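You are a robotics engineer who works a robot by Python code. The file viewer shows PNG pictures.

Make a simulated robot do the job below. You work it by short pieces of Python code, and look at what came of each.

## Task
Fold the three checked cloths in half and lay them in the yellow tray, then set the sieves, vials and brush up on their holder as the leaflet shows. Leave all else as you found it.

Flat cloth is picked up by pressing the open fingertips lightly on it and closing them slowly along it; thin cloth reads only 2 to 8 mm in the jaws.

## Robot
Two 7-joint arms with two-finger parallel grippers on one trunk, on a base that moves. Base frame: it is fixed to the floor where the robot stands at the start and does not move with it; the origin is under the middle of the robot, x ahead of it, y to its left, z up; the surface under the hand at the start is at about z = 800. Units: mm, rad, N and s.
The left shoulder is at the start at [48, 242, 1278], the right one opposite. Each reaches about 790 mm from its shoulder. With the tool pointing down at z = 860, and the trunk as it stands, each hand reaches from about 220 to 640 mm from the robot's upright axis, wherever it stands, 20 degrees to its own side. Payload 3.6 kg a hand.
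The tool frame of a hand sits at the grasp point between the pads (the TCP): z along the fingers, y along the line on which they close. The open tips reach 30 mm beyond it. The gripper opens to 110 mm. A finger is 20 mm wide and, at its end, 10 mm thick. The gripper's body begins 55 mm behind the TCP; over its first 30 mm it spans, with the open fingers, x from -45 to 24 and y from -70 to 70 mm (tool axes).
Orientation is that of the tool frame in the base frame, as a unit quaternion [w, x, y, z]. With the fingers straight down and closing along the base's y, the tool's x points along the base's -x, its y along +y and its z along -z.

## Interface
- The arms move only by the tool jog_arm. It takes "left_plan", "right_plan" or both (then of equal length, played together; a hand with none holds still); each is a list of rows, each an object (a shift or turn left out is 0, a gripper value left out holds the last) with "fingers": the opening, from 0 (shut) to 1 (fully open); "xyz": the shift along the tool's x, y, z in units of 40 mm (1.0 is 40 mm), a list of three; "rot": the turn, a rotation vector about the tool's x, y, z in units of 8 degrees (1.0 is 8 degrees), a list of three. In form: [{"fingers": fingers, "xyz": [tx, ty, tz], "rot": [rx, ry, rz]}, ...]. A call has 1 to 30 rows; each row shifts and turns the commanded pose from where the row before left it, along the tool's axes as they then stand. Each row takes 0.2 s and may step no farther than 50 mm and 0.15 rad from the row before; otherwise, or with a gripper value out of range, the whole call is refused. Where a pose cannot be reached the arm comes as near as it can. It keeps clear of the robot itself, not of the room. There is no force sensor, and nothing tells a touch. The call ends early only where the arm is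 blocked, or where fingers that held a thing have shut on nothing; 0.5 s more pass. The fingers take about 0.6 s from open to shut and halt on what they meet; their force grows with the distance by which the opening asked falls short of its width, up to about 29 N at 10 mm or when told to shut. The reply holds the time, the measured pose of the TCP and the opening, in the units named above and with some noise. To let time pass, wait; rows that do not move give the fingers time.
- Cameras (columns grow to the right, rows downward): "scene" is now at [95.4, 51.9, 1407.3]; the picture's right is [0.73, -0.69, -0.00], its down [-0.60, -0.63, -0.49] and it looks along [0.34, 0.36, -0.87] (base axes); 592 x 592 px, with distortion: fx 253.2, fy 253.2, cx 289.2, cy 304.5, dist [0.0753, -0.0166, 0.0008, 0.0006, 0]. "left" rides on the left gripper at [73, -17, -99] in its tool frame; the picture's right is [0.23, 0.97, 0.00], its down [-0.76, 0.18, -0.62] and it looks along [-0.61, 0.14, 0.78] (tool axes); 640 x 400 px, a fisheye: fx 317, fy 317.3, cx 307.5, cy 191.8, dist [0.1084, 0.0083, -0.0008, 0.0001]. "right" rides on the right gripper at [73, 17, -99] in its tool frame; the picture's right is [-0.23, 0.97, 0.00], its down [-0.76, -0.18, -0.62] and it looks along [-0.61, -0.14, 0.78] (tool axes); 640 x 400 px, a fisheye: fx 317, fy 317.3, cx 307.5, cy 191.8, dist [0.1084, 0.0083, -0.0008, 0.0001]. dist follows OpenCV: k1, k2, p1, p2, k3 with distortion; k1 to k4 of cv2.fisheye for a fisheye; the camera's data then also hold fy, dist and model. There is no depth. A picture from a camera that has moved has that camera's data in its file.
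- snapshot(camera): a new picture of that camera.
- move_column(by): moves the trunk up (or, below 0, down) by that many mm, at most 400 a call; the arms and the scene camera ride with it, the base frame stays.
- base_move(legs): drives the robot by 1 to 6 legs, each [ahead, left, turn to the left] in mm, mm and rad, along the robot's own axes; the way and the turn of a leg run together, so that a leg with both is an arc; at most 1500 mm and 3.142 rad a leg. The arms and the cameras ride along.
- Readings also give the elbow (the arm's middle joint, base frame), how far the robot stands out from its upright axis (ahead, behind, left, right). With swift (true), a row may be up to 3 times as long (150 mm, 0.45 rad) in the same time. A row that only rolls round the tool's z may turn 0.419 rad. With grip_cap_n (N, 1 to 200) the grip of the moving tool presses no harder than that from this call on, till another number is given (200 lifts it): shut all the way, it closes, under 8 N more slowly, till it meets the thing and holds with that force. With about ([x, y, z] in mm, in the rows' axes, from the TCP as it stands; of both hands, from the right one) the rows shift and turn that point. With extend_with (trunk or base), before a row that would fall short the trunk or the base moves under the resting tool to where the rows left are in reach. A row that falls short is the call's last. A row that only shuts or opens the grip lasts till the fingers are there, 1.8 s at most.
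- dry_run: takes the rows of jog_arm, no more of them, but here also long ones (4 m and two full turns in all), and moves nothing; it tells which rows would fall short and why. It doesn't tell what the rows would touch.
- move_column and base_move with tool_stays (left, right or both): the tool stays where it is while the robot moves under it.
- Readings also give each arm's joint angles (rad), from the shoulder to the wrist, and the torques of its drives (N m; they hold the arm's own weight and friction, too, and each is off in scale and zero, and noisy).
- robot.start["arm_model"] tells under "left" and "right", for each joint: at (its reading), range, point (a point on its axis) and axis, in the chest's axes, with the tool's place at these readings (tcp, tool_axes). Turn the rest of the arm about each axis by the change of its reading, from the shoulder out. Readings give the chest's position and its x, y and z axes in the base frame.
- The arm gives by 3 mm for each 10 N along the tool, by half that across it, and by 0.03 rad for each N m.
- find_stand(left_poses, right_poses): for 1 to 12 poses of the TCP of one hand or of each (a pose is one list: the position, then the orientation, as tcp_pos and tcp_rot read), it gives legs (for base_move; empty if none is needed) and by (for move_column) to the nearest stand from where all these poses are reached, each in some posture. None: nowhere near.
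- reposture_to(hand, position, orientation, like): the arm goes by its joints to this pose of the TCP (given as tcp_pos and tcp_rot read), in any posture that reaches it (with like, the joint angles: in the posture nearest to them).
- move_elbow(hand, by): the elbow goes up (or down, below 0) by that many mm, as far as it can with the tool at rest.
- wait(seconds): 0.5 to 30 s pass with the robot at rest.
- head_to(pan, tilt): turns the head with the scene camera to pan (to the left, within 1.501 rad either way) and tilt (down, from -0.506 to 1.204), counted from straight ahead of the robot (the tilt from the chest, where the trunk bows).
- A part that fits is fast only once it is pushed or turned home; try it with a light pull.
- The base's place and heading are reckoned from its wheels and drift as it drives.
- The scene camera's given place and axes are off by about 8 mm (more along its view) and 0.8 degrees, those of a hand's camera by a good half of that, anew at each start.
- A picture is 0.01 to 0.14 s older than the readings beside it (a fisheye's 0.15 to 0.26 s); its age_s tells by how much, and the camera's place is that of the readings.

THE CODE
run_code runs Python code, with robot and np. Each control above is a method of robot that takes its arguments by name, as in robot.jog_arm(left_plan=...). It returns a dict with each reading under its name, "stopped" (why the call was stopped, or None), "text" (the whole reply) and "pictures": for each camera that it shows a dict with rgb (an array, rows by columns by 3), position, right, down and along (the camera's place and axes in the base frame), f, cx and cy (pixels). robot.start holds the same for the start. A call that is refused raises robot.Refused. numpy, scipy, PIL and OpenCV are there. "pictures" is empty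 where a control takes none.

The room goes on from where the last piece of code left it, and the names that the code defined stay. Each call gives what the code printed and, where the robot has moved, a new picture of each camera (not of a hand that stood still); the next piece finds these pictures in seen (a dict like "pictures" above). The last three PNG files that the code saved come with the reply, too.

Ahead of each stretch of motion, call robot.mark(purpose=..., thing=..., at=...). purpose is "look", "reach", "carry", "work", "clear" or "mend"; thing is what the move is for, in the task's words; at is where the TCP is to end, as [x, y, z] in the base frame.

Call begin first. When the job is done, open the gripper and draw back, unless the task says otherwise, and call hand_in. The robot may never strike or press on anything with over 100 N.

Request:
begin()

```text
The code runs in /workdir/runs/start0.
time_s: 0.0
left_tcp_pos: [320.6, 468.6, 1054.1]
left_tcp_rot: [0.003, 0.0, 1.0, -0.003]
left_grip_width: 109.9
left_joint angles: [0.134, 1.915, -0.428, 2.075, 2.079, -1.279, 0.738]
left_joint torques: [5.2, 7.87, 6.83, -0.94, -0.08, -0.05, 0.14]
left_elbow: [69.1, 539.8, 1372.9]
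right_tcp_pos: [346.6, 22.3, 1156.1]
right_tcp_rot: [-0.003, 0.0, 1.0, -0.003]
right_grip_width: 109.9
right_joint angles: [1.773, 0.166, -1.471, 1.862, -2.091, 2.032, -2.114]
right_joint torques: [14.82, -0.35, 6.83, -0.34, 0.15, -0.12, 0.04]
right_elbow: [358.1, -265.1, 1319.0]
trunk travel left (down, up): [-392.0, 371.0]
robot x, y, heading: [0.6, 2.1, 0.004]
stands out: [430.0, 280.0, 610.0, 320.0]
chest position: [28.5, 0.3, 1278.8]
chest axes: [[0.997, 0.0, -0.0779], [0.0, 1.0, -0.0002], [0.0779, 0.0002, 0.997]]
head pan, tilt: [0.813, 1.059]
at 0 s; pictures: scene, right, left
```

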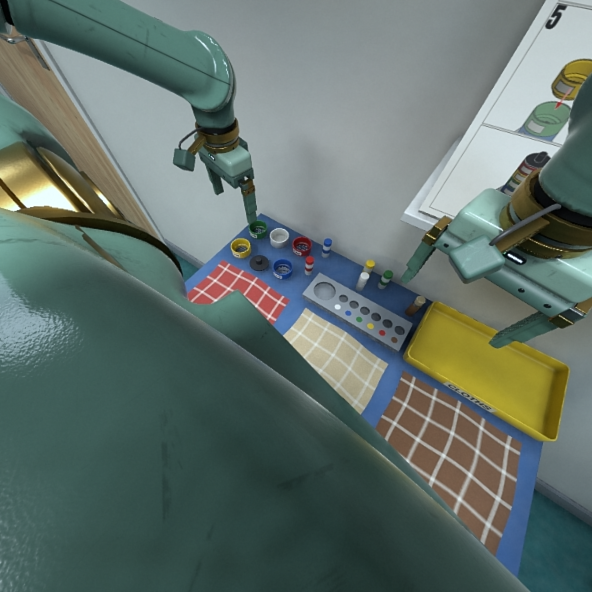

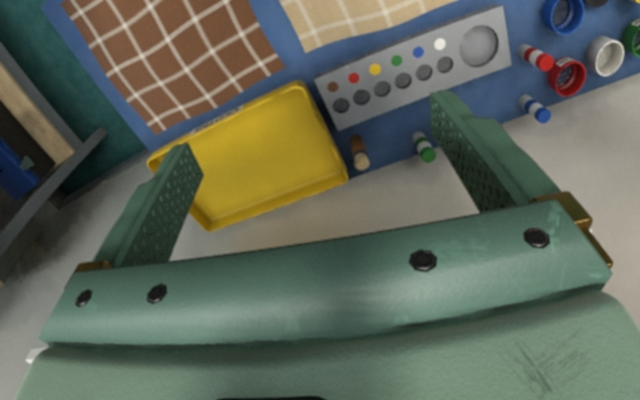

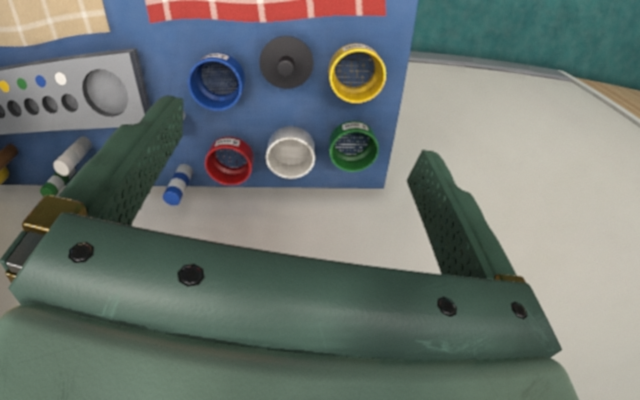

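```python
import pprint
s=robot.start
for k,v in s.items():
    if k=='pictures':
        for c,p in v.items():
            print(c,{kk:(vv if kk!='rgb' else vv.shape) for kk,vv in p.items()})
    else: print(k, v)
from PIL import Image
import cv2
def save(p,name,scale=2,crop=None):
    im=p['rgb'] if isinstance(p,dict) else p
    if crop: im=im[crop[1]:crop[3],crop[0]:crop[2]]
    im=cv2.resize(np.ascontiguousarray(im),None,fx=scale,fy=scale,interpolation=cv2.INTER_CUBIC)
    Image.fromarray(im).save(name)
save(s['pictures']['scene'],'a.png',2)
```

```text
stopped None
text time_s: 0.0
left_tcp_pos: [320.6, 468.6, 1054.1]
left_tcp_rot: [0.003, 0.0, 1.0, -0.003]
left_grip_width: 109.9
left_joint angles: [0.134, 1.915, -0.428, 2.075, 2.079, -1.279, 0.738]
left_joint torques: [5.2, 7.87, 6.83, -0.94, -0.08, -0.05, 0.14]
left_elbow: [69.1, 539.8, 1372.9]
right_tcp_pos: [346.6, 22.3, 1156.1]
right_tcp_rot: [-0.003, 0.0, 1.0, -0.003]
right_grip_width: 109.9
right_joint angles: [1.773, 0.166, -1.471, 1.862, -2.091, 2.032, -2.114]
right_joint torques: [14.82, -0.35, 6.83, -0.34, 0.15, -0.12, 0.04]
right_elbow: [358.1, -265.1, 1319.0]
trunk travel left (down, up): [-392.0, 371.0]
robot x, y, heading: [0.6, 2.1, 0.004]
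stands out: [430.0, 280.0, 610.0, 320.0]
chest position: [28.5, 0.3, 1278.8]
chest axes: [[0.997, 0.0, -0.0779], [0.0, 1.0, -0.0002], [0.0779, 0.0002, 0.997]]
head pan, tilt: [0.813, 1.059]
time_s 0.0
left_tcp_pos [320.6, 468.6, 1054.1]
left_tcp_rot [0.003, 0.0, 1.0, -0.003]
left_grip_width 109.9
left_joint angles [0.134, 1.915, -0.428, 2.075, 2.079, -1.279, 0.738]
left_joint torques [5.2, 7.87, 6.83, -0.94, -0.08, -0.05, 0.14]
left_elbow [69.1, 539.8, 1372.9]
right_tcp_pos [346.6, 22.3, 1156.1]
right_tcp_rot [-0.003, 0.0, 1.0, -0.003]
right_grip_width 109.9
right_joint angles [1.773, 0.166, -1.471, 1.862, -2.091, 2.032, -2.114]
right_joint torques [14.82, -0.35, 6.83, -0.34, 0.15, -0.12, 0.04]
right_elbow [358.1, -265.1, 1319.0]
trunk travel left (down, up) [-392.0, 371.0]
robot x, y, heading [0.6, 2.1, 0.004]
stands out [430.0, 280.0, 610.0, 320.0]
chest position [28.5, 0.3, 1278.8]
chest axes [[0.997, 0.0, -0.0779], [0.0, 1.0, -0.0002], [0.0779, 0.0002, 0.997]]
head pan, tilt [0.813, 1.059]
scene {'position': array([  95.4,   51.9, 1407.3]), 'right': array([ 7.262e-01, -6.875e-01, -1.000e-04]), 'down': array([-0.5996, -0.6332, -0.4895]), 'along': array([ 0.3364,  0.3555, -0.872 ]), 'f': 253.2, 'cx': 289.2, 'cy': 304.5, 'fy': 253.2, 'dist': array([ 0.0753, -0.0166,  0.0008,  0.0006,  0.    ]), 'model': 'radial', 'age_s': 0.018, 'rgb': (592, 592, 3)}
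right {'position': array([ 273.8,   39.5, 1255.9]), 'right': array([ 0.227 ,  0.9738, -0.0063]), 'down': array([ 0.7643, -0.1742,  0.6209]), 'along': array([ 0.6036, -0.1457, -0.7838]), 'f': 317.0, 'cx': 307.5, 'cy': 191.8, 'fy': 317.3, 'dist': array([ 1.084e-01,  8.300e-03, -8.000e-04,  1.000e-04]), 'model': 'fisheye', 'age_s': 0.173, 'rgb': (400, 640, 3)}
left {'position': array([ 246.1,  451.6, 1153.1]), 'right': array([-0.2265,  0.974 , -0.0077]), 'down': array([0.7568, 0.181 , 0.628 ]), 'along': array([ 0.6131,  0.1364, -0.7781]), 'f': 317.0, 'cx': 307.5, 'cy': 191.8, 'fy': 317.3, 'dist': array([ 1.084e-01,  8.300e-03, -8.000e-04,  1.000e-04]), 'model': 'fisheye', 'age_s': 0.2, 'rgb': (400, 640, 3)}
arm_model {'left': {'at': [0.13526, 1.91445, -0.42743, 2.07572, 2.07904, -1.27968, 0.73915], 'range': [[-1.15192, 2.96706], [-0.40143, 2.56563], [-2.56563, 2.56563], [0.03491, 2.51327], [-2.86234, 2.86234], [-2.86234, 2.86234], [-3.00197, 3.00197]], 'point': [[19.5, 173.4, 0.3], [19.5, 241.4, 0.3], [15.2, 329.5, 31.5], [33.1, 539.2, 96.8], [124.4, 534.5, 65.5], [292.3, 469.3, -11.4], [297.0, 469.0, -66.2]], 'axis': [[0.0, -1.0, -0.0002], [0.9908, 0.0, 0.1352], [0.0456, -0.9415, -0.334], [-0.2948, 0.3068, -0.905], [-0.8574, 0.3332, 0.3923], [-0.6237, -0.6371, 0.4529], [-0.0846, 0.006, 0.9964]], 'slides': [False, False, False, False, False, False, False], 'tcp': [308.4, 468.1, -200.7], 'tool_axes': [[-0.9964, -0.0002, -0.0846], [0.0003, 1.0, -0.006], [0.0846, -0.006, -0.9964]]}, 'right': {'at': [1.77325, 0.16668, -1.47184, 1.86157, -2.09056, 2.03139, -2.11359], 'range': [[-1.15192, 2.96706], [-0.40143, 2.56563], [-2.56563, 2.56563], [0.03491, 2.51327], [-2.86234, 2.86234], [-2.86234, 2.86234], [-3.00197, 3.00197]], 'point': [[19.5, -174.0, 0.2], [19.5, -242.0, 0.2], [109.9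, -257.5, 18.8], [325.0, -265.2, 66.0], [340.2, -170.6, 78.8], [312.5, 22.9, 92.1], [316.5, 22.6, 37.3]], 'axis': [[0.0, -1.0, -0.0002], [0.2015, 0.0002, -0.9795], [0.9659, -0.1659, 0.1987], [-0.2165, -0.0976, 0.9714], [-0.1411, 0.9877, 0.0678], [-0.7034, 0.4441, -0.555], [0.0725, -0.0053, -0.9974]], 'slides': [False, False, False, False, False, False, False], 'tcp': [326.3, 21.9, -97.4], 'tool_axes': [[-0.9974, -0.0009, -0.0725], [-0.0005, 1.0, -0.0053], [0.0725, -0.0053, -0.9974]]}}
at 0 s; pictures: a.png
```

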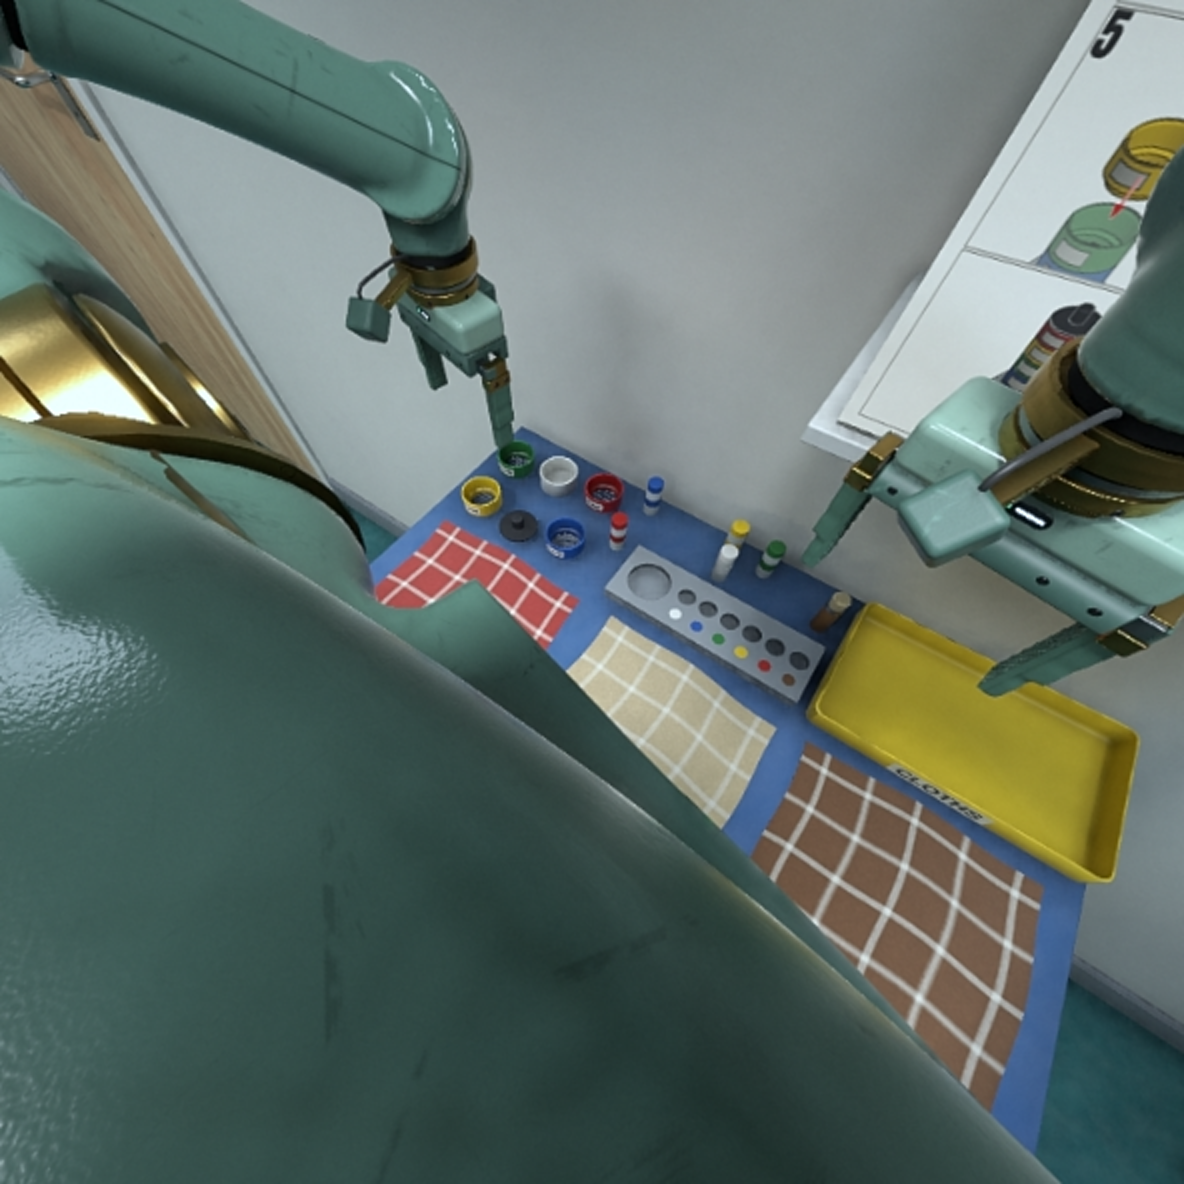

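```python
from scipy.spatial.transform import Rotation as Rot
def ray(p,u,v):
    K=np.array([[p['f'],0,p['cx']],[0,p.get('fy',p['f']),p['cy']],[0,0,1.]])
    pt=np.array([[[u,v]]],dtype=np.float64)
    if p['model']=='fisheye':
        x=(u-p['cx'])/p['f']; y=(v-p['cy'])/p['fy']; rd=np.hypot(x,y); k=p['dist']; th=rd
        for _ in range(20):
            t2=th*th
            fth=th*(1+k[0]*t2+k[1]*t2**2+k[2]*t2**3+k[3]*t2**4)-rd
            th-=fth/(1+3*k[0]*t2+5*k[1]*t2**2+7*k[2]*t2**3+9*k[3]*t2**4)
        d=np.array([np.sin(th)*x/max(rd,1e-9),np.sin(th)*y/max(rd,1e-9),np.cos(th)])
    else:
        n=cv2.undistortPointsIter(pt,K,np.array(p['dist'],float),None,None,(cv2.TERM_CRITERIA_COUNT|cv2.TERM_CRITERIA_EPS,100,1e-9))[0,0]
        d=np.array([n[0],n[1],1.])
    d=d[0]*np.array(p['right'])+d[1]*np.array(p['down'])+d[2]*np.array(p['along'])
    return np.array(p['position'],float),d/np.linalg.norm(d)
def onz(p,u,v,z):
    o,d=ray(p,u,v); return o+d*(z-o[2])/d[2]
def proj(p,P):
    P=np.atleast_2d(np.array(P,float))-np.array(p['position'])
    c=np.stack([P@np.array(p['right']),P@np.array(p['down']),P@np.array(p['along'])],-1)
    k=p['dist']
    if p['model']=='fisheye':
        r=np.hypot(c[:,0],c[:,1]); th=np.arctan2(r,c[:,2]); t2=th*th
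        rd=th*(1+k[0]*t2+k[1]*t2**2+k[2]*t2**3+k[3]*t2**4)
        x=rd*c[:,0]/np.maximum(r,1e-9); y=rd*c[:,1]/np.maximum(r,1e-9)
    else:
        a=c[:,0]/c[:,2]; b=c[:,1]/c[:,2]; r2=a*a+b*b
        g=1+k[0]*r2+k[1]*r2**2+k[4]*r2**3
        x=a*g+2*k[2]*a*b+k[3]*(r2+2*a*a); y=b*g+k[2]*(r2+2*b*b)+2*k[3]*a*b
        bad=(c[:,2]<=0)|(r2>3.5); x[bad]=-100; y[bad]=-100
    return np.stack([p['f']*x+p['cx'],p['fy']*y+p['cy']],-1)
def tri(obs):
    A=np.zeros((3,3));b=np.zeros(3);rs=[]
    for p,u,v in obs:
        o,d=ray(p,u,v);M=np.eye(3)-np.outer(d,d);A+=M;b+=M@o;rs.append((o,M))
    X=np.linalg.solve(A,b)
    return X,[round(float(np.linalg.norm(M@(X-o))),1) for o,M in rs]
def ortho(p,z,x0,x1,y0,y1,s=1.0,name=None,grid=50):
    # top view: up = +x, left = +y
    xs=x1-(np.arange(int((x1-x0)*s))+.5)/s; ys=y1-(np.arange(int((y1-y0)*s))+.5)/s
    X,Y=np.meshgrid(xs,ys,indexing='ij')
    uv=proj(p,np.stack([X.ravel(),Y.ravel(),np.full(X.size,z)],-1)).astype(np.float32)
    im=cv2.remap(np.ascontiguousarray(p['rgb']),uv[:,0].reshape(X.shape),uv[:,1].reshape(X.shape),cv2.INTER_CUBIC)
    if grid:
        ov=im.copy()
        for x in np.arange(np.ceil(x0/grid)*grid,x1,grid):
            r=int((x1-x)*s); cv2.line(ov,(0,r),(im.shape[1],r),(255,0,255),1)
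        for y in np.arange(np.ceil(y0/grid)*grid,y1,grid):
            c=int((y1-y)*s); cv2.line(ov,(c,0),(c,im.shape[0]),(255,0,255),1)
        im=cv2.addWeighted(im,.7,ov,.3,0)
        for x in np.arange(np.ceil(x0/grid)*grid,x1,grid):
            cv2.putText(im,str(int(x)),(2,int((x1-x)*s)-2),0,.4,(255,255,0),1)
        for y in np.arange(np.ceil(y0/grid)*grid,y1,grid):
            cv2.putText(im,str(int(y)),(int((y1-y)*s)+2,12),0,.4,(255,255,0),1)
    if name: Image.fromarray(im).save(name)
    return im
S0=robot.start['pictures']
robot.mark(purpose="look",thing="leaflet",at=[346.6,22.3,1156.1])
r=robot.head_to(pan=0.0,tilt=0.25)
print(r['text'])
p=robot.snapshot(camera='scene')['pictures']['scene']
L1=p
save(p,'a.png',2)
```

```text
time_s: 1.5
left_tcp_pos: [320.6, 468.6, 1054.1]
left_tcp_rot: [0.003, 0.0, 1.0, -0.003]
left_grip_width: 109.9
left_joint angles: [0.134, 1.915, -0.428, 2.075, 2.079, -1.279, 0.74]
left_joint torques: [5.16, 7.62, 6.69, -0.67, -0.04, -0.02, 0.15]
left_elbow: [69.1, 539.8, 1372.9]
right_tcp_pos: [346.6, 22.3, 1156.1]
right_tcp_rot: [-0.003, -0.001, 1.0, -0.003]
right_grip_width: 109.9
right_joint angles: [1.773, 0.166, -1.471, 1.862, -2.091, 2.032, -2.114]
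right_joint torques: [14.77, -0.22, 6.76, -0.41, 0.16, -0.11, 0.04]
right_elbow: [358.1, -265.1, 1319.0]
trunk travel left (down, up): [-392.0, 371.0]
robot x, y, heading: [0.6, 2.1, 0.004]
stands out: [430.0, 280.0, 610.0, 320.0]
chest position: [28.5, 0.3, 1278.8]
chest axes: [[0.997, 0.0, -0.0779], [0.0, 1.0, -0.0002], [0.0779, 0.0002, 0.997]]
head pan, tilt: [0.002, 0.25]
at 2 s; pictures: scene, a.png
```

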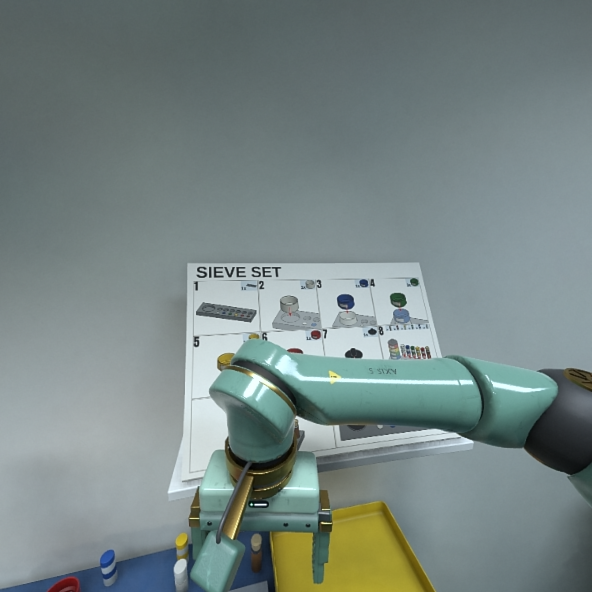

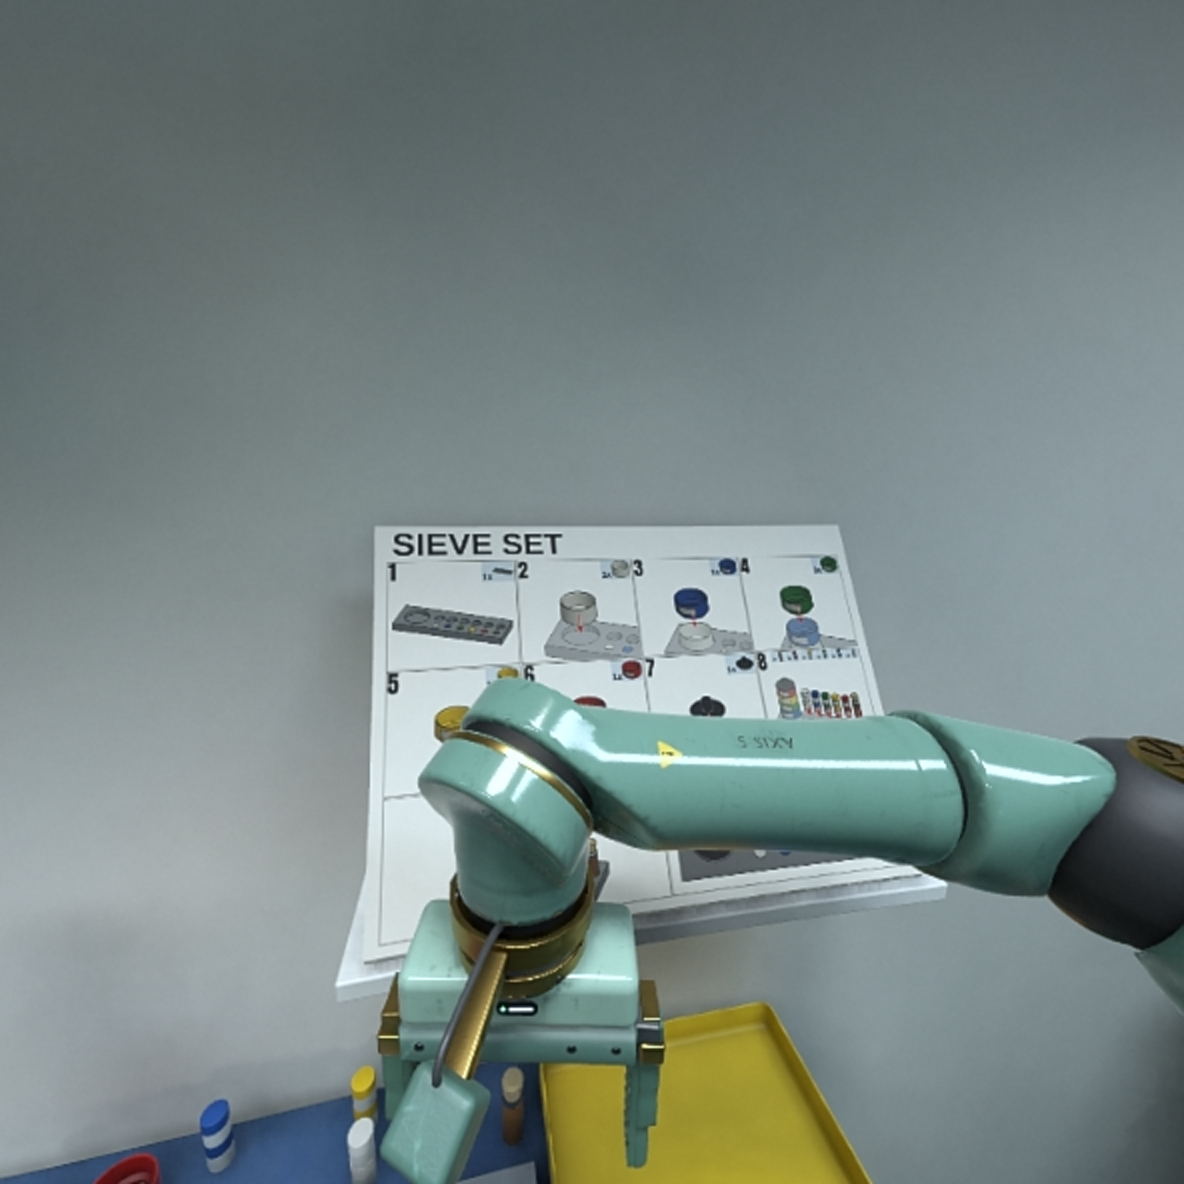

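```python
save(L1,'a.png',4,(170,250,480,500))
ortho(S0['scene'],800,100,650,-350,700,1.2,'b.png')
ortho(S0['right'],800,100,650,-350,700,1.2,'c.png')
```

```text
at 2 s; pictures: a.png, b.png, c.png
```

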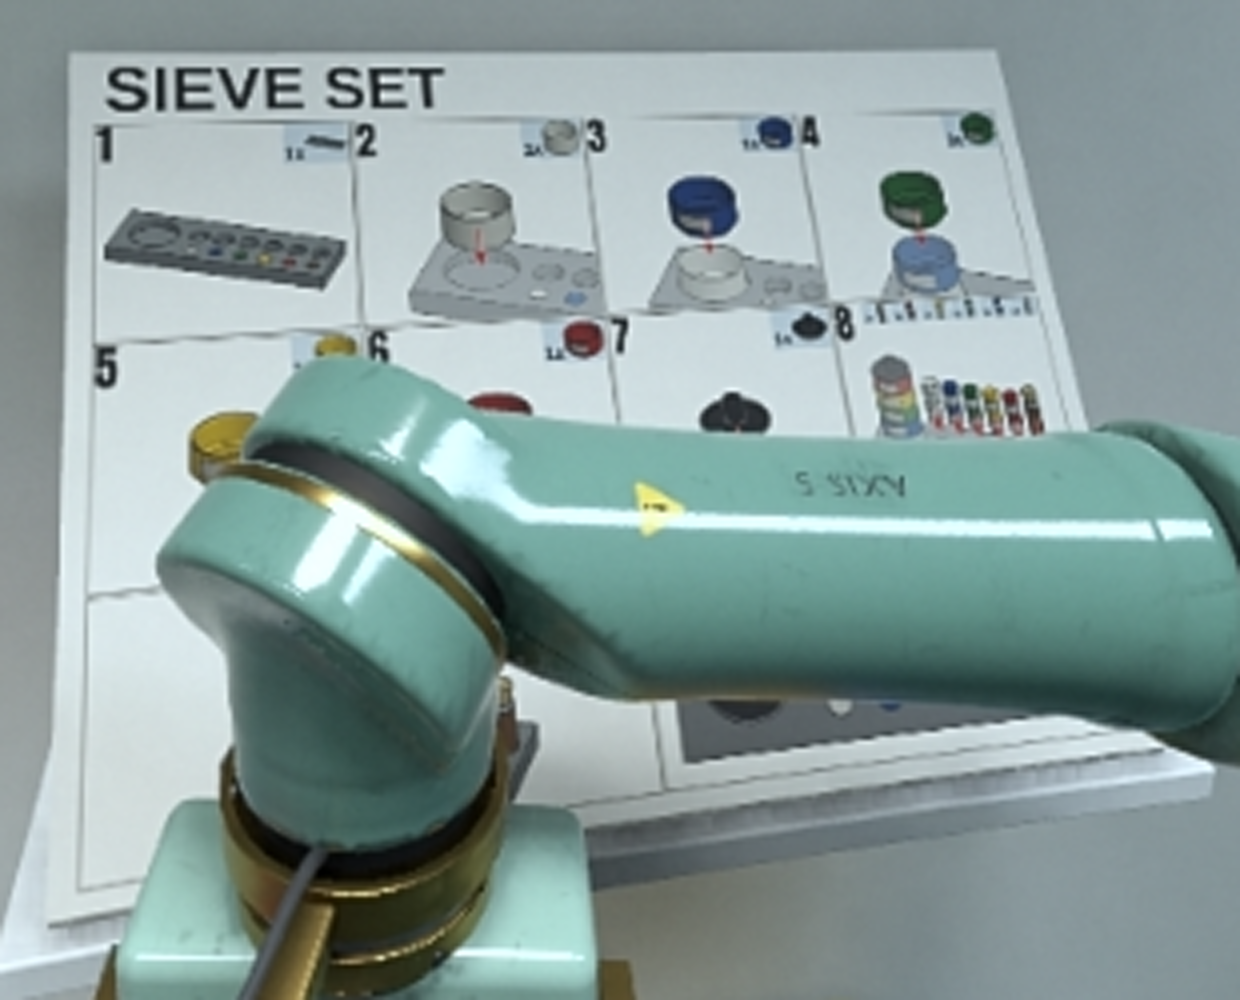

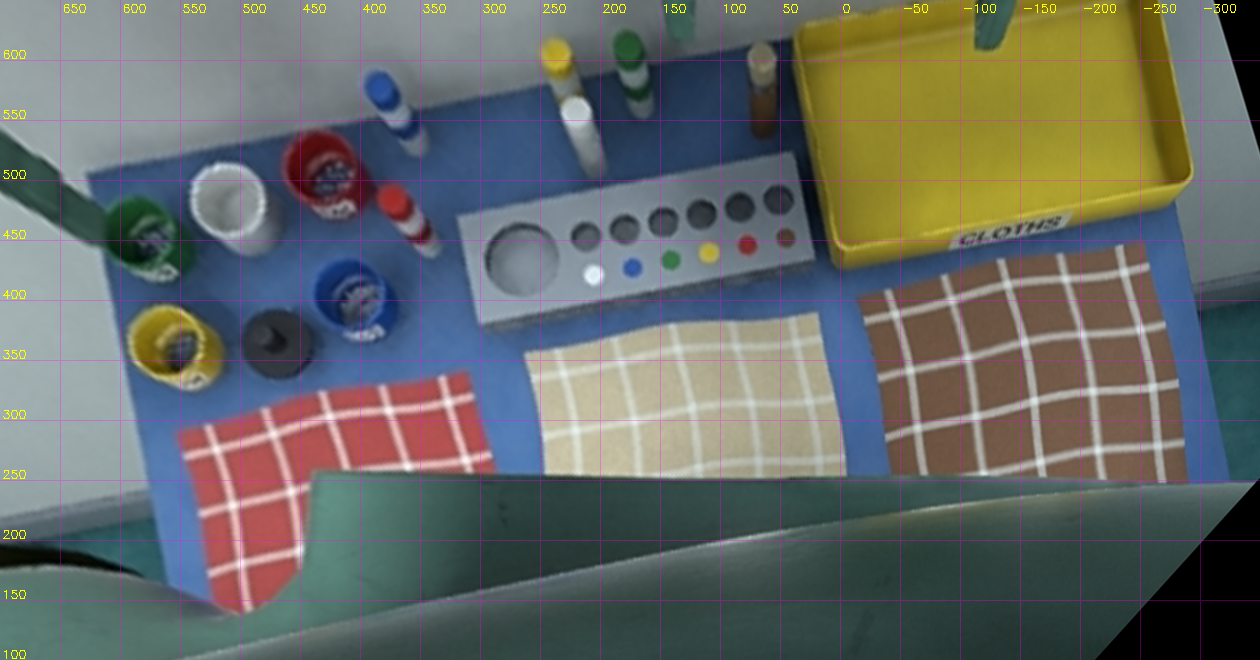

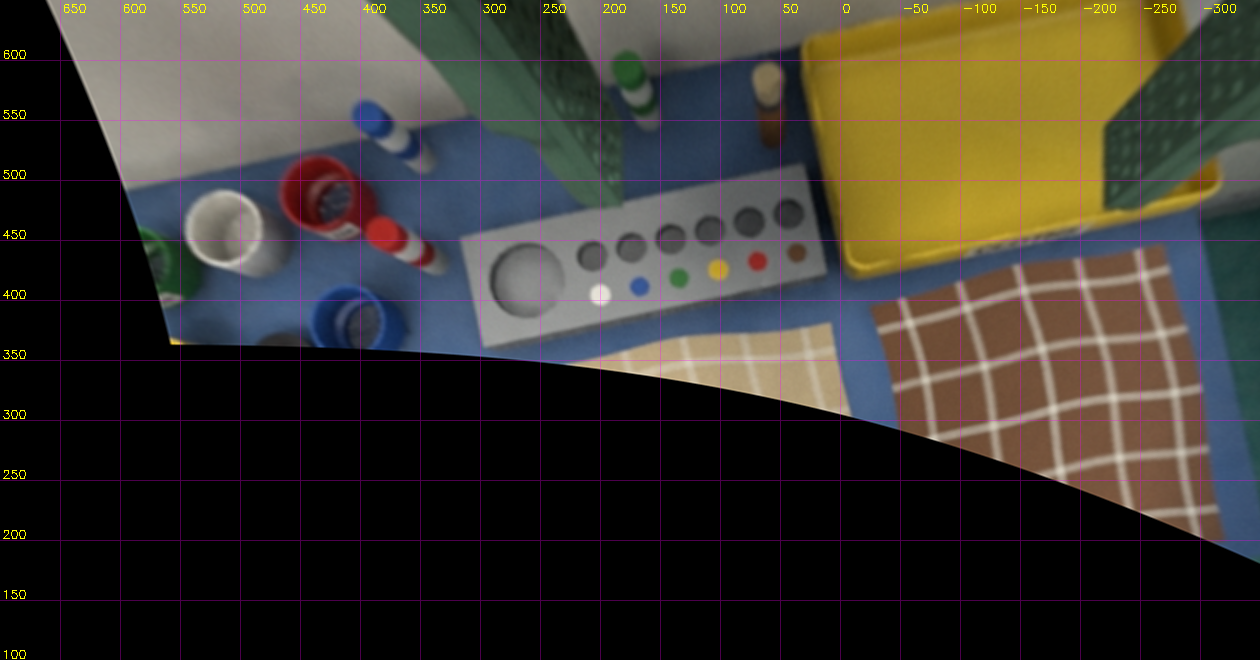

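```python
ortho(S0['left'],800,200,650,100,700,2,'a.png')
save(S0['right'],'b.png',2)
save(S0['left'],'c.png',2)
sc=S0['scene'];R=S0['right'];L=S0['left']
print('beige far right',tri([(sc,387.5,364),(R,305,53)]))
print('brown far left',tri([(sc,403,372),(R,286,67)]))
print('red far right',tri([(sc,289,300),(L,150,23)]))
print('red far left',tri([(sc,222,261),(L,385,16)]))
print('table far left',tri([(sc,260.5,213.5),(L,385,189)]))
print('white dot',tri([(sc,337.5,307),(L,61,79),(R,439,44)]))
print('brown dot',tri([(sc,394,340),(R,332,87)]))
```

```text
beige far right (array([373.68384745,  15.25892816, 831.54804019]), [5.2, 5.2])
brown far left (array([389.09685677, -17.43610016, 820.83277992]), [3.1, 3.1])
red far right (array([328.93738662, 301.04226939, 821.82667414]), [1.4, 1.4])
red far left (array([276.33611955, 532.45833077, 821.29385792]), [3.1, 3.1])
table far left (array([497.57266273, 621.5121136 , 801.01407243]), [4.0, 4.0])
white dot (array([398.62289645, 191.1557304 , 834.38983443]), [4.1, 1.4, 5.3])
brown dot (array([422.22592865,  40.07508137, 848.72020266]), [4.4, 4.4])
at 2 s; pictures: a.png, b.png, c.png
```

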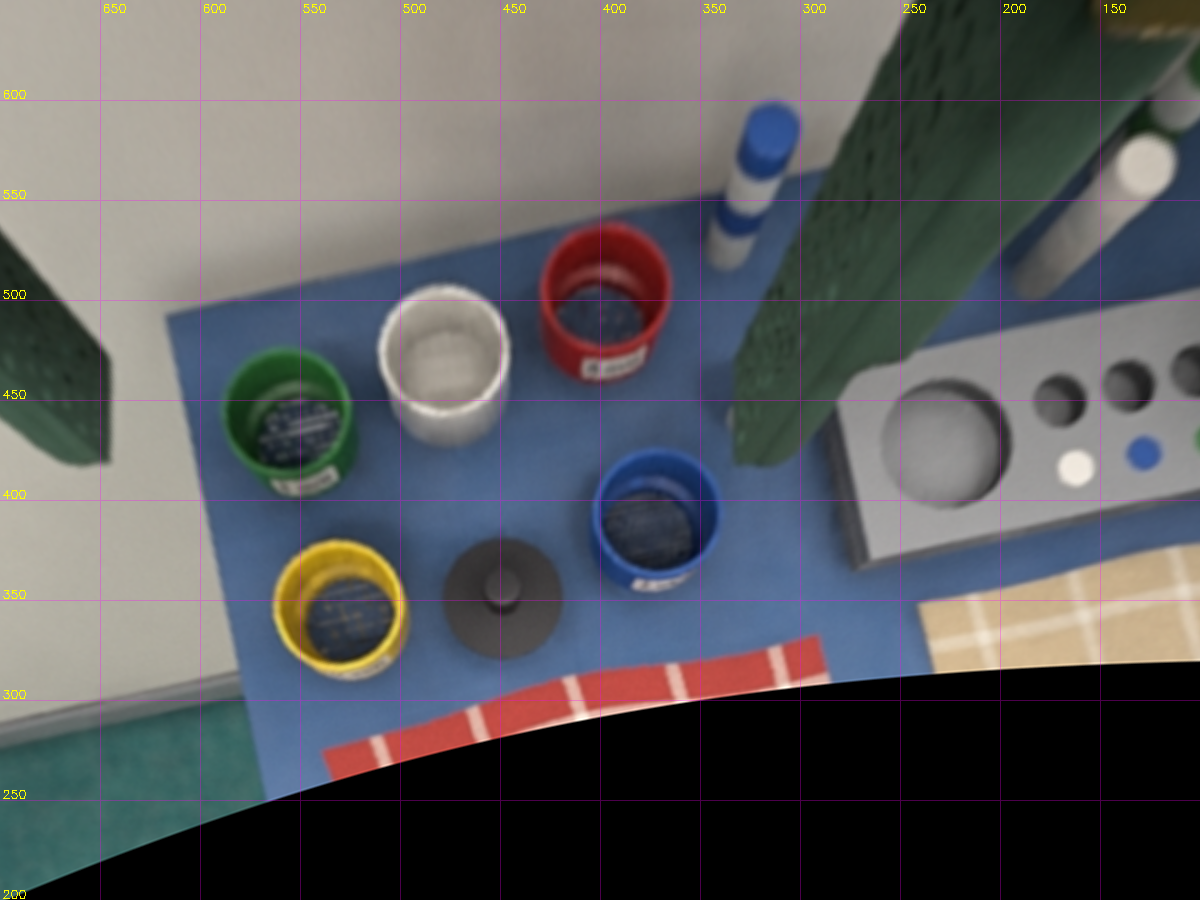

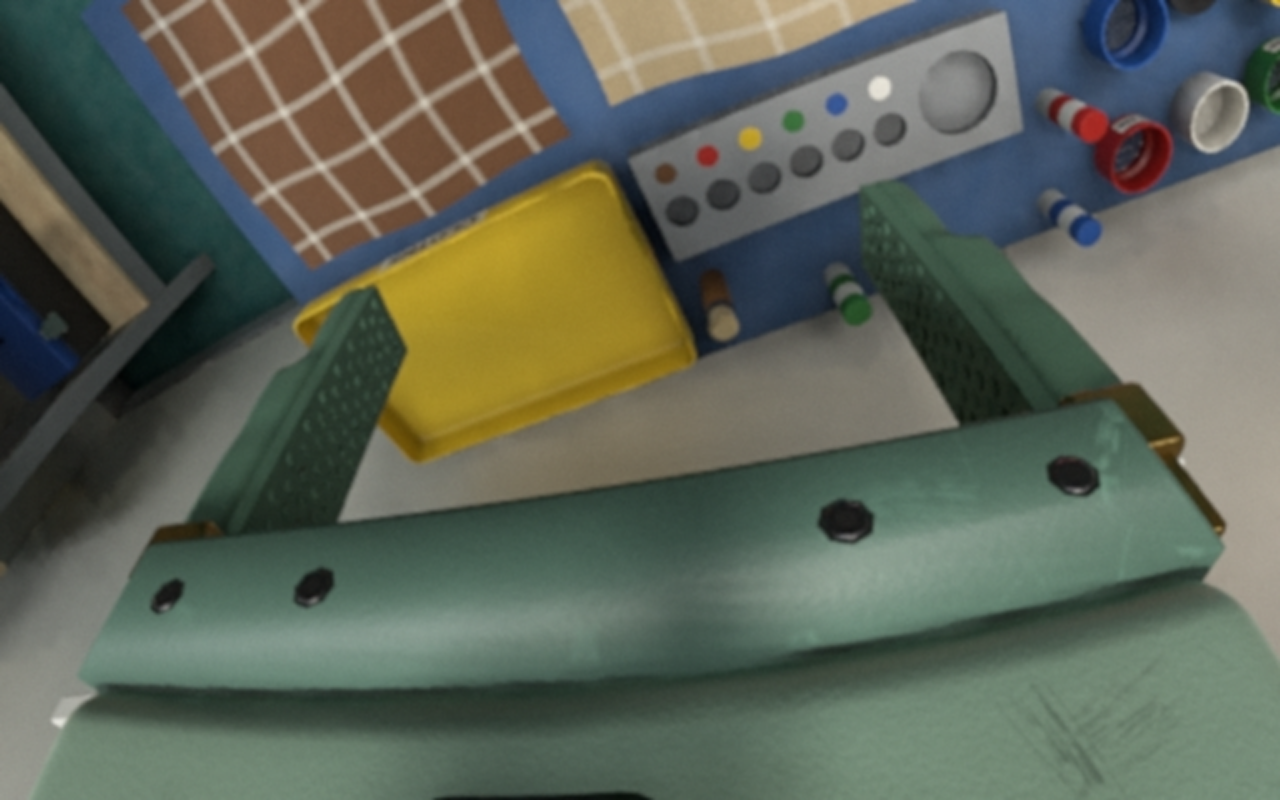

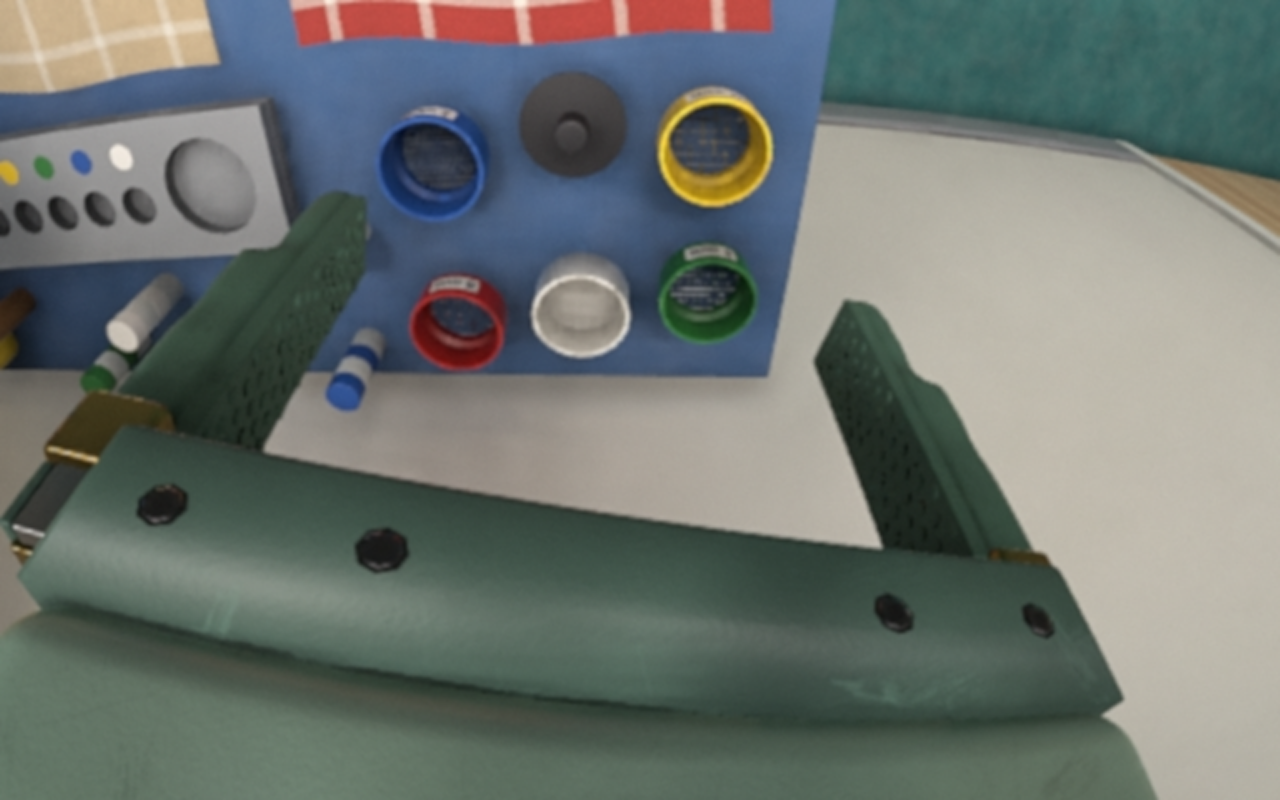

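```python
for uv in [(105,130),(62,205)]:
    print(onz(S0['right'],*uv,0))
robot.mark(purpose="look",thing="room beside the table",at=[346.6,22.3,1156.1])
r=robot.head_to(pan=-1.0,tilt=0.75)
p=robot.snapshot(camera='scene')['pictures']['scene']
L2=p
save(p,'a.png',2)
```

```text
[  654.28337286 -1059.54290855     0.        ]
[ 1007.17014277 -1684.08497755     0.        ]
at 3 s; pictures: scene, a.png
```

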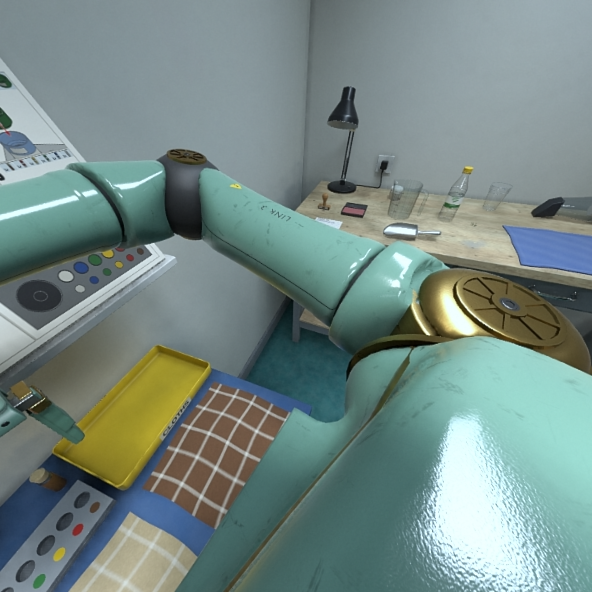

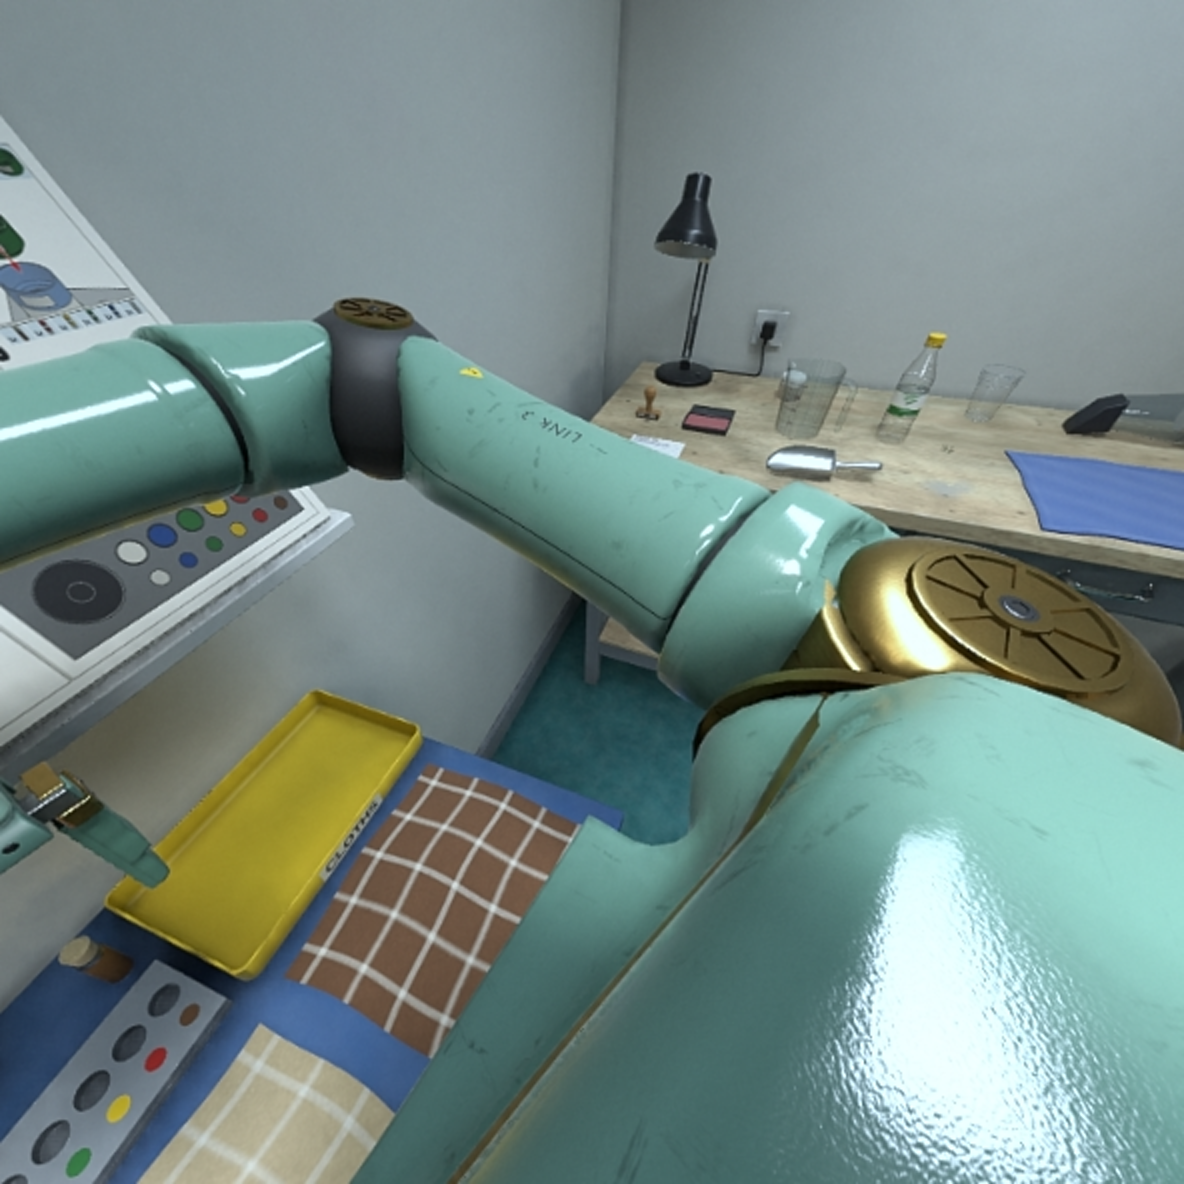

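```python
TH=0.2
U=np.array([np.cos(TH),np.sin(TH),0]);V=np.array([-np.sin(TH),np.cos(TH),0]);Z=np.array([0,0,1.])
def T(P): P=np.array(P,float); return np.array([P@U,P@V,P[2]]).round(1)
def B(u,v,z): return U*u+V*v+Z*z
print('bench leg',T(onz(L2,296,342,0)))
print('bench corner',T(onz(L2,322,182,850)))
print('table near right',T(onz(L2,311,406,805)))
print('wall base', T(onz(L2,262,352,0)))
print(L1['position'],L2['position'],sc['position'])
def onu(p,a,b,u):
    o,d=ray(p,a,b); return o+d*(u-o@U)/(d@U)
print('leaf top L',T(onu(L1,187.5,263,605)),'top R',T(onu(L1,419,262.5,605)))
for u in (500,520,540,560):
    print(u,'ledge L',T(onu(L1,168.5,492.5,u)),T(onu(L1,168.5,500,u)),'R',T(onu(L1,473,442,u)), T(onu(sc,404,213,u)),T(onu(L2,176,258,u)))
print('ledge back L',T(onu(sc,457,140,612)),T(onu(L1,182,440,612)))
print(tri([(L1,168.5,492.5),(sc,404,213)]),tri([(L1,473,442),(L2,176,258)]))
save(sc,'a.png',6,(380,110,520,260))
ortho(L2,805,100,750,-400,250,1.5,'b.png')
```

```text
bench leg [  447.  -1179.6    -0. ]
bench corner [  539.4 -1899.2   850. ]
table near right [ 135.2 -392.1  805. ]
wall base [  635.7 -1013.3     0. ]
[1.502e+02 5.000e-01 1.482e+03] [  95.5  -76.  1432.6] [  95.4   51.9 1407.3]
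leaf top L [ 605.    52.  1442.8] top R [ 605.  -385.1 1435.5]
500 ledge L [ 500.    88.9 1101.4] [ 500.    90.  1087.8] R [ 500.  -462.7 1097.5] [ 500.    74.  1102.2] [ 500.  -467.3 1111.2]
520 ledge L [ 520.    95.6 1079.9] [ 520.    96.8 1065.4] R [ 520.  -487.2 1075.7] [ 520.    76.1 1086.8] [ 520.  -485.1 1095.9]
540 ledge L [ 540.   102.3 1058.3] [ 540.   103.5 1043.1] R [ 540.  -511.8 1053.9] [ 540.    78.2 1071.4] [ 540.  -502.8 1080.7]
560 ledge L [ 560.   109.  1036.7] [ 560.   110.3 1020.7] R [ 560.  -536.4 1032.1] [ 560.    80.3 1056. ] [ 560.  -520.5 1065.4]
ledge back L [ 612.    63.9 1167.8] [ 612.    92.5 1096.1]
(array([ 442.67442109,  165.54078076, 1132.28023132]), [5.4, 5.4]) (array([ 564.12604386, -343.57018479, 1118.50289587]), [6.5, 6.5])
at 3 s; pictures: a.png, b.png
```

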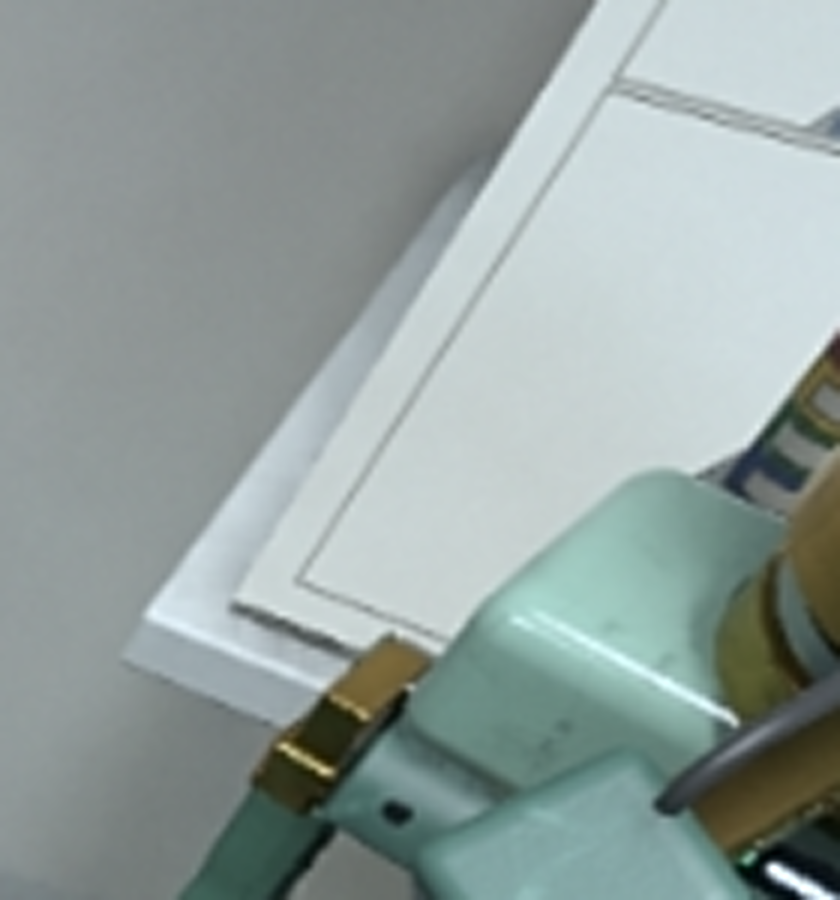

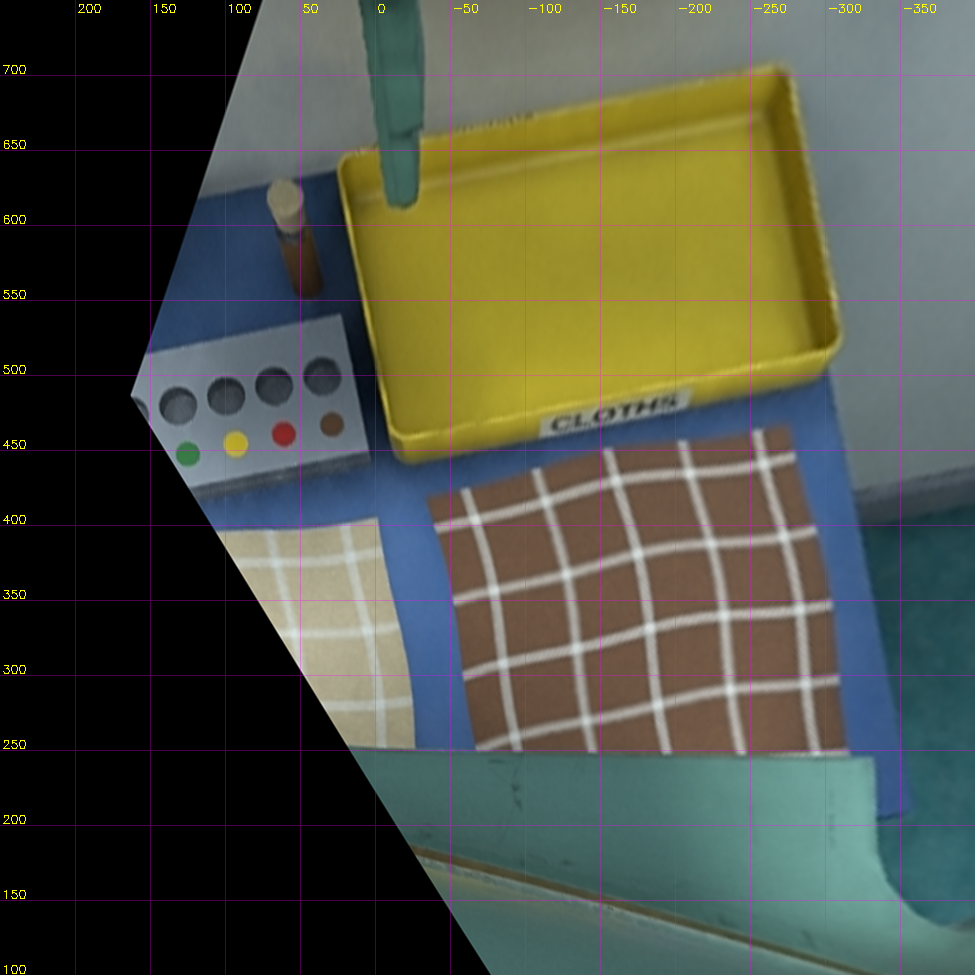

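```python
ST={'r':r}
def upd(r):
    ST['r']=r
    return r
def base_to(u,v,th=None,**kw):
    th=TH if th is None else th
    x,y,h=ST['r']['robot x, y, heading']
    P=B(u,v,0); d=np.array([P[0]-x,P[1]-y]); dt=th-h
    a=h+dt/2; k=np.sinc(dt/2/np.pi)
    leg=[float((np.cos(a)*d[0]+np.sin(a)*d[1])/k),float((-np.sin(a)*d[0]+np.cos(a)*d[1])/k),float(dt)]
    r=upd(robot.base_move(legs=[leg],**kw)); print('leg',np.round(leg,3),r['stopped'],r['robot x, y, heading']); return r
def snap(c):
    rr=robot.snapshot(camera=c); return rr['pictures'][c]
robot.mark(purpose="reach",thing="brown checked cloth",at=B(215,-70,1156).tolist())
r=base_to(-130,-90)
r=upd(robot.head_to(pan=0.0,tilt=0.8))
print(r['text'])
P3=snap('scene');P3L=snap('left');P3R=snap('right')
save(P3,'a.png',2)
```

```text
leg [-121.576 -104.483    0.196] None [-113.1, -116.4, 0.195]
time_s: 6.5
left_tcp_pos: [108.3, 408.1, 1054.0]
left_tcp_rot: [0.003, -0.099, 0.995, -0.003]
left_grip_width: 109.9
left_joint angles: [0.136, 1.915, -0.429, 2.077, 2.079, -1.279, 0.74]
left_joint torques: [5.19, 7.69, 6.98, -0.9, -0.06, -0.01, 0.12]
left_elbow: [-152.0, 427.9, 1373.1]
right_tcp_pos: [222.3, -23.8, 1156.2]
right_tcp_rot: [-0.003, -0.1, 0.995, -0.003]
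right_grip_width: 109.9
right_joint angles: [1.773, 0.166, -1.471, 1.862, -2.089, 2.032, -2.114]
right_joint torques: [14.8, -0.22, 6.7, -0.5, 0.14, -0.12, 0.06]
right_elbow: [290.0, -303.2, 1320.0]
trunk travel left (down, up): [-392.0, 371.0]
robot x, y, heading: [-112.9, -116.1, 0.195]
stands out: [430.0, 320.0, 610.0, 320.0]
chest position: [-85.0, -108.5, 1278.9]
chest axes: [[0.9772, 0.1973, -0.0779], [-0.1979, 0.9802, -0.0002], [0.0763, 0.0156, 0.997]]
head pan, tilt: [0.0, 0.799]
at 7 s; pictures: scene, right, left, a.png
```

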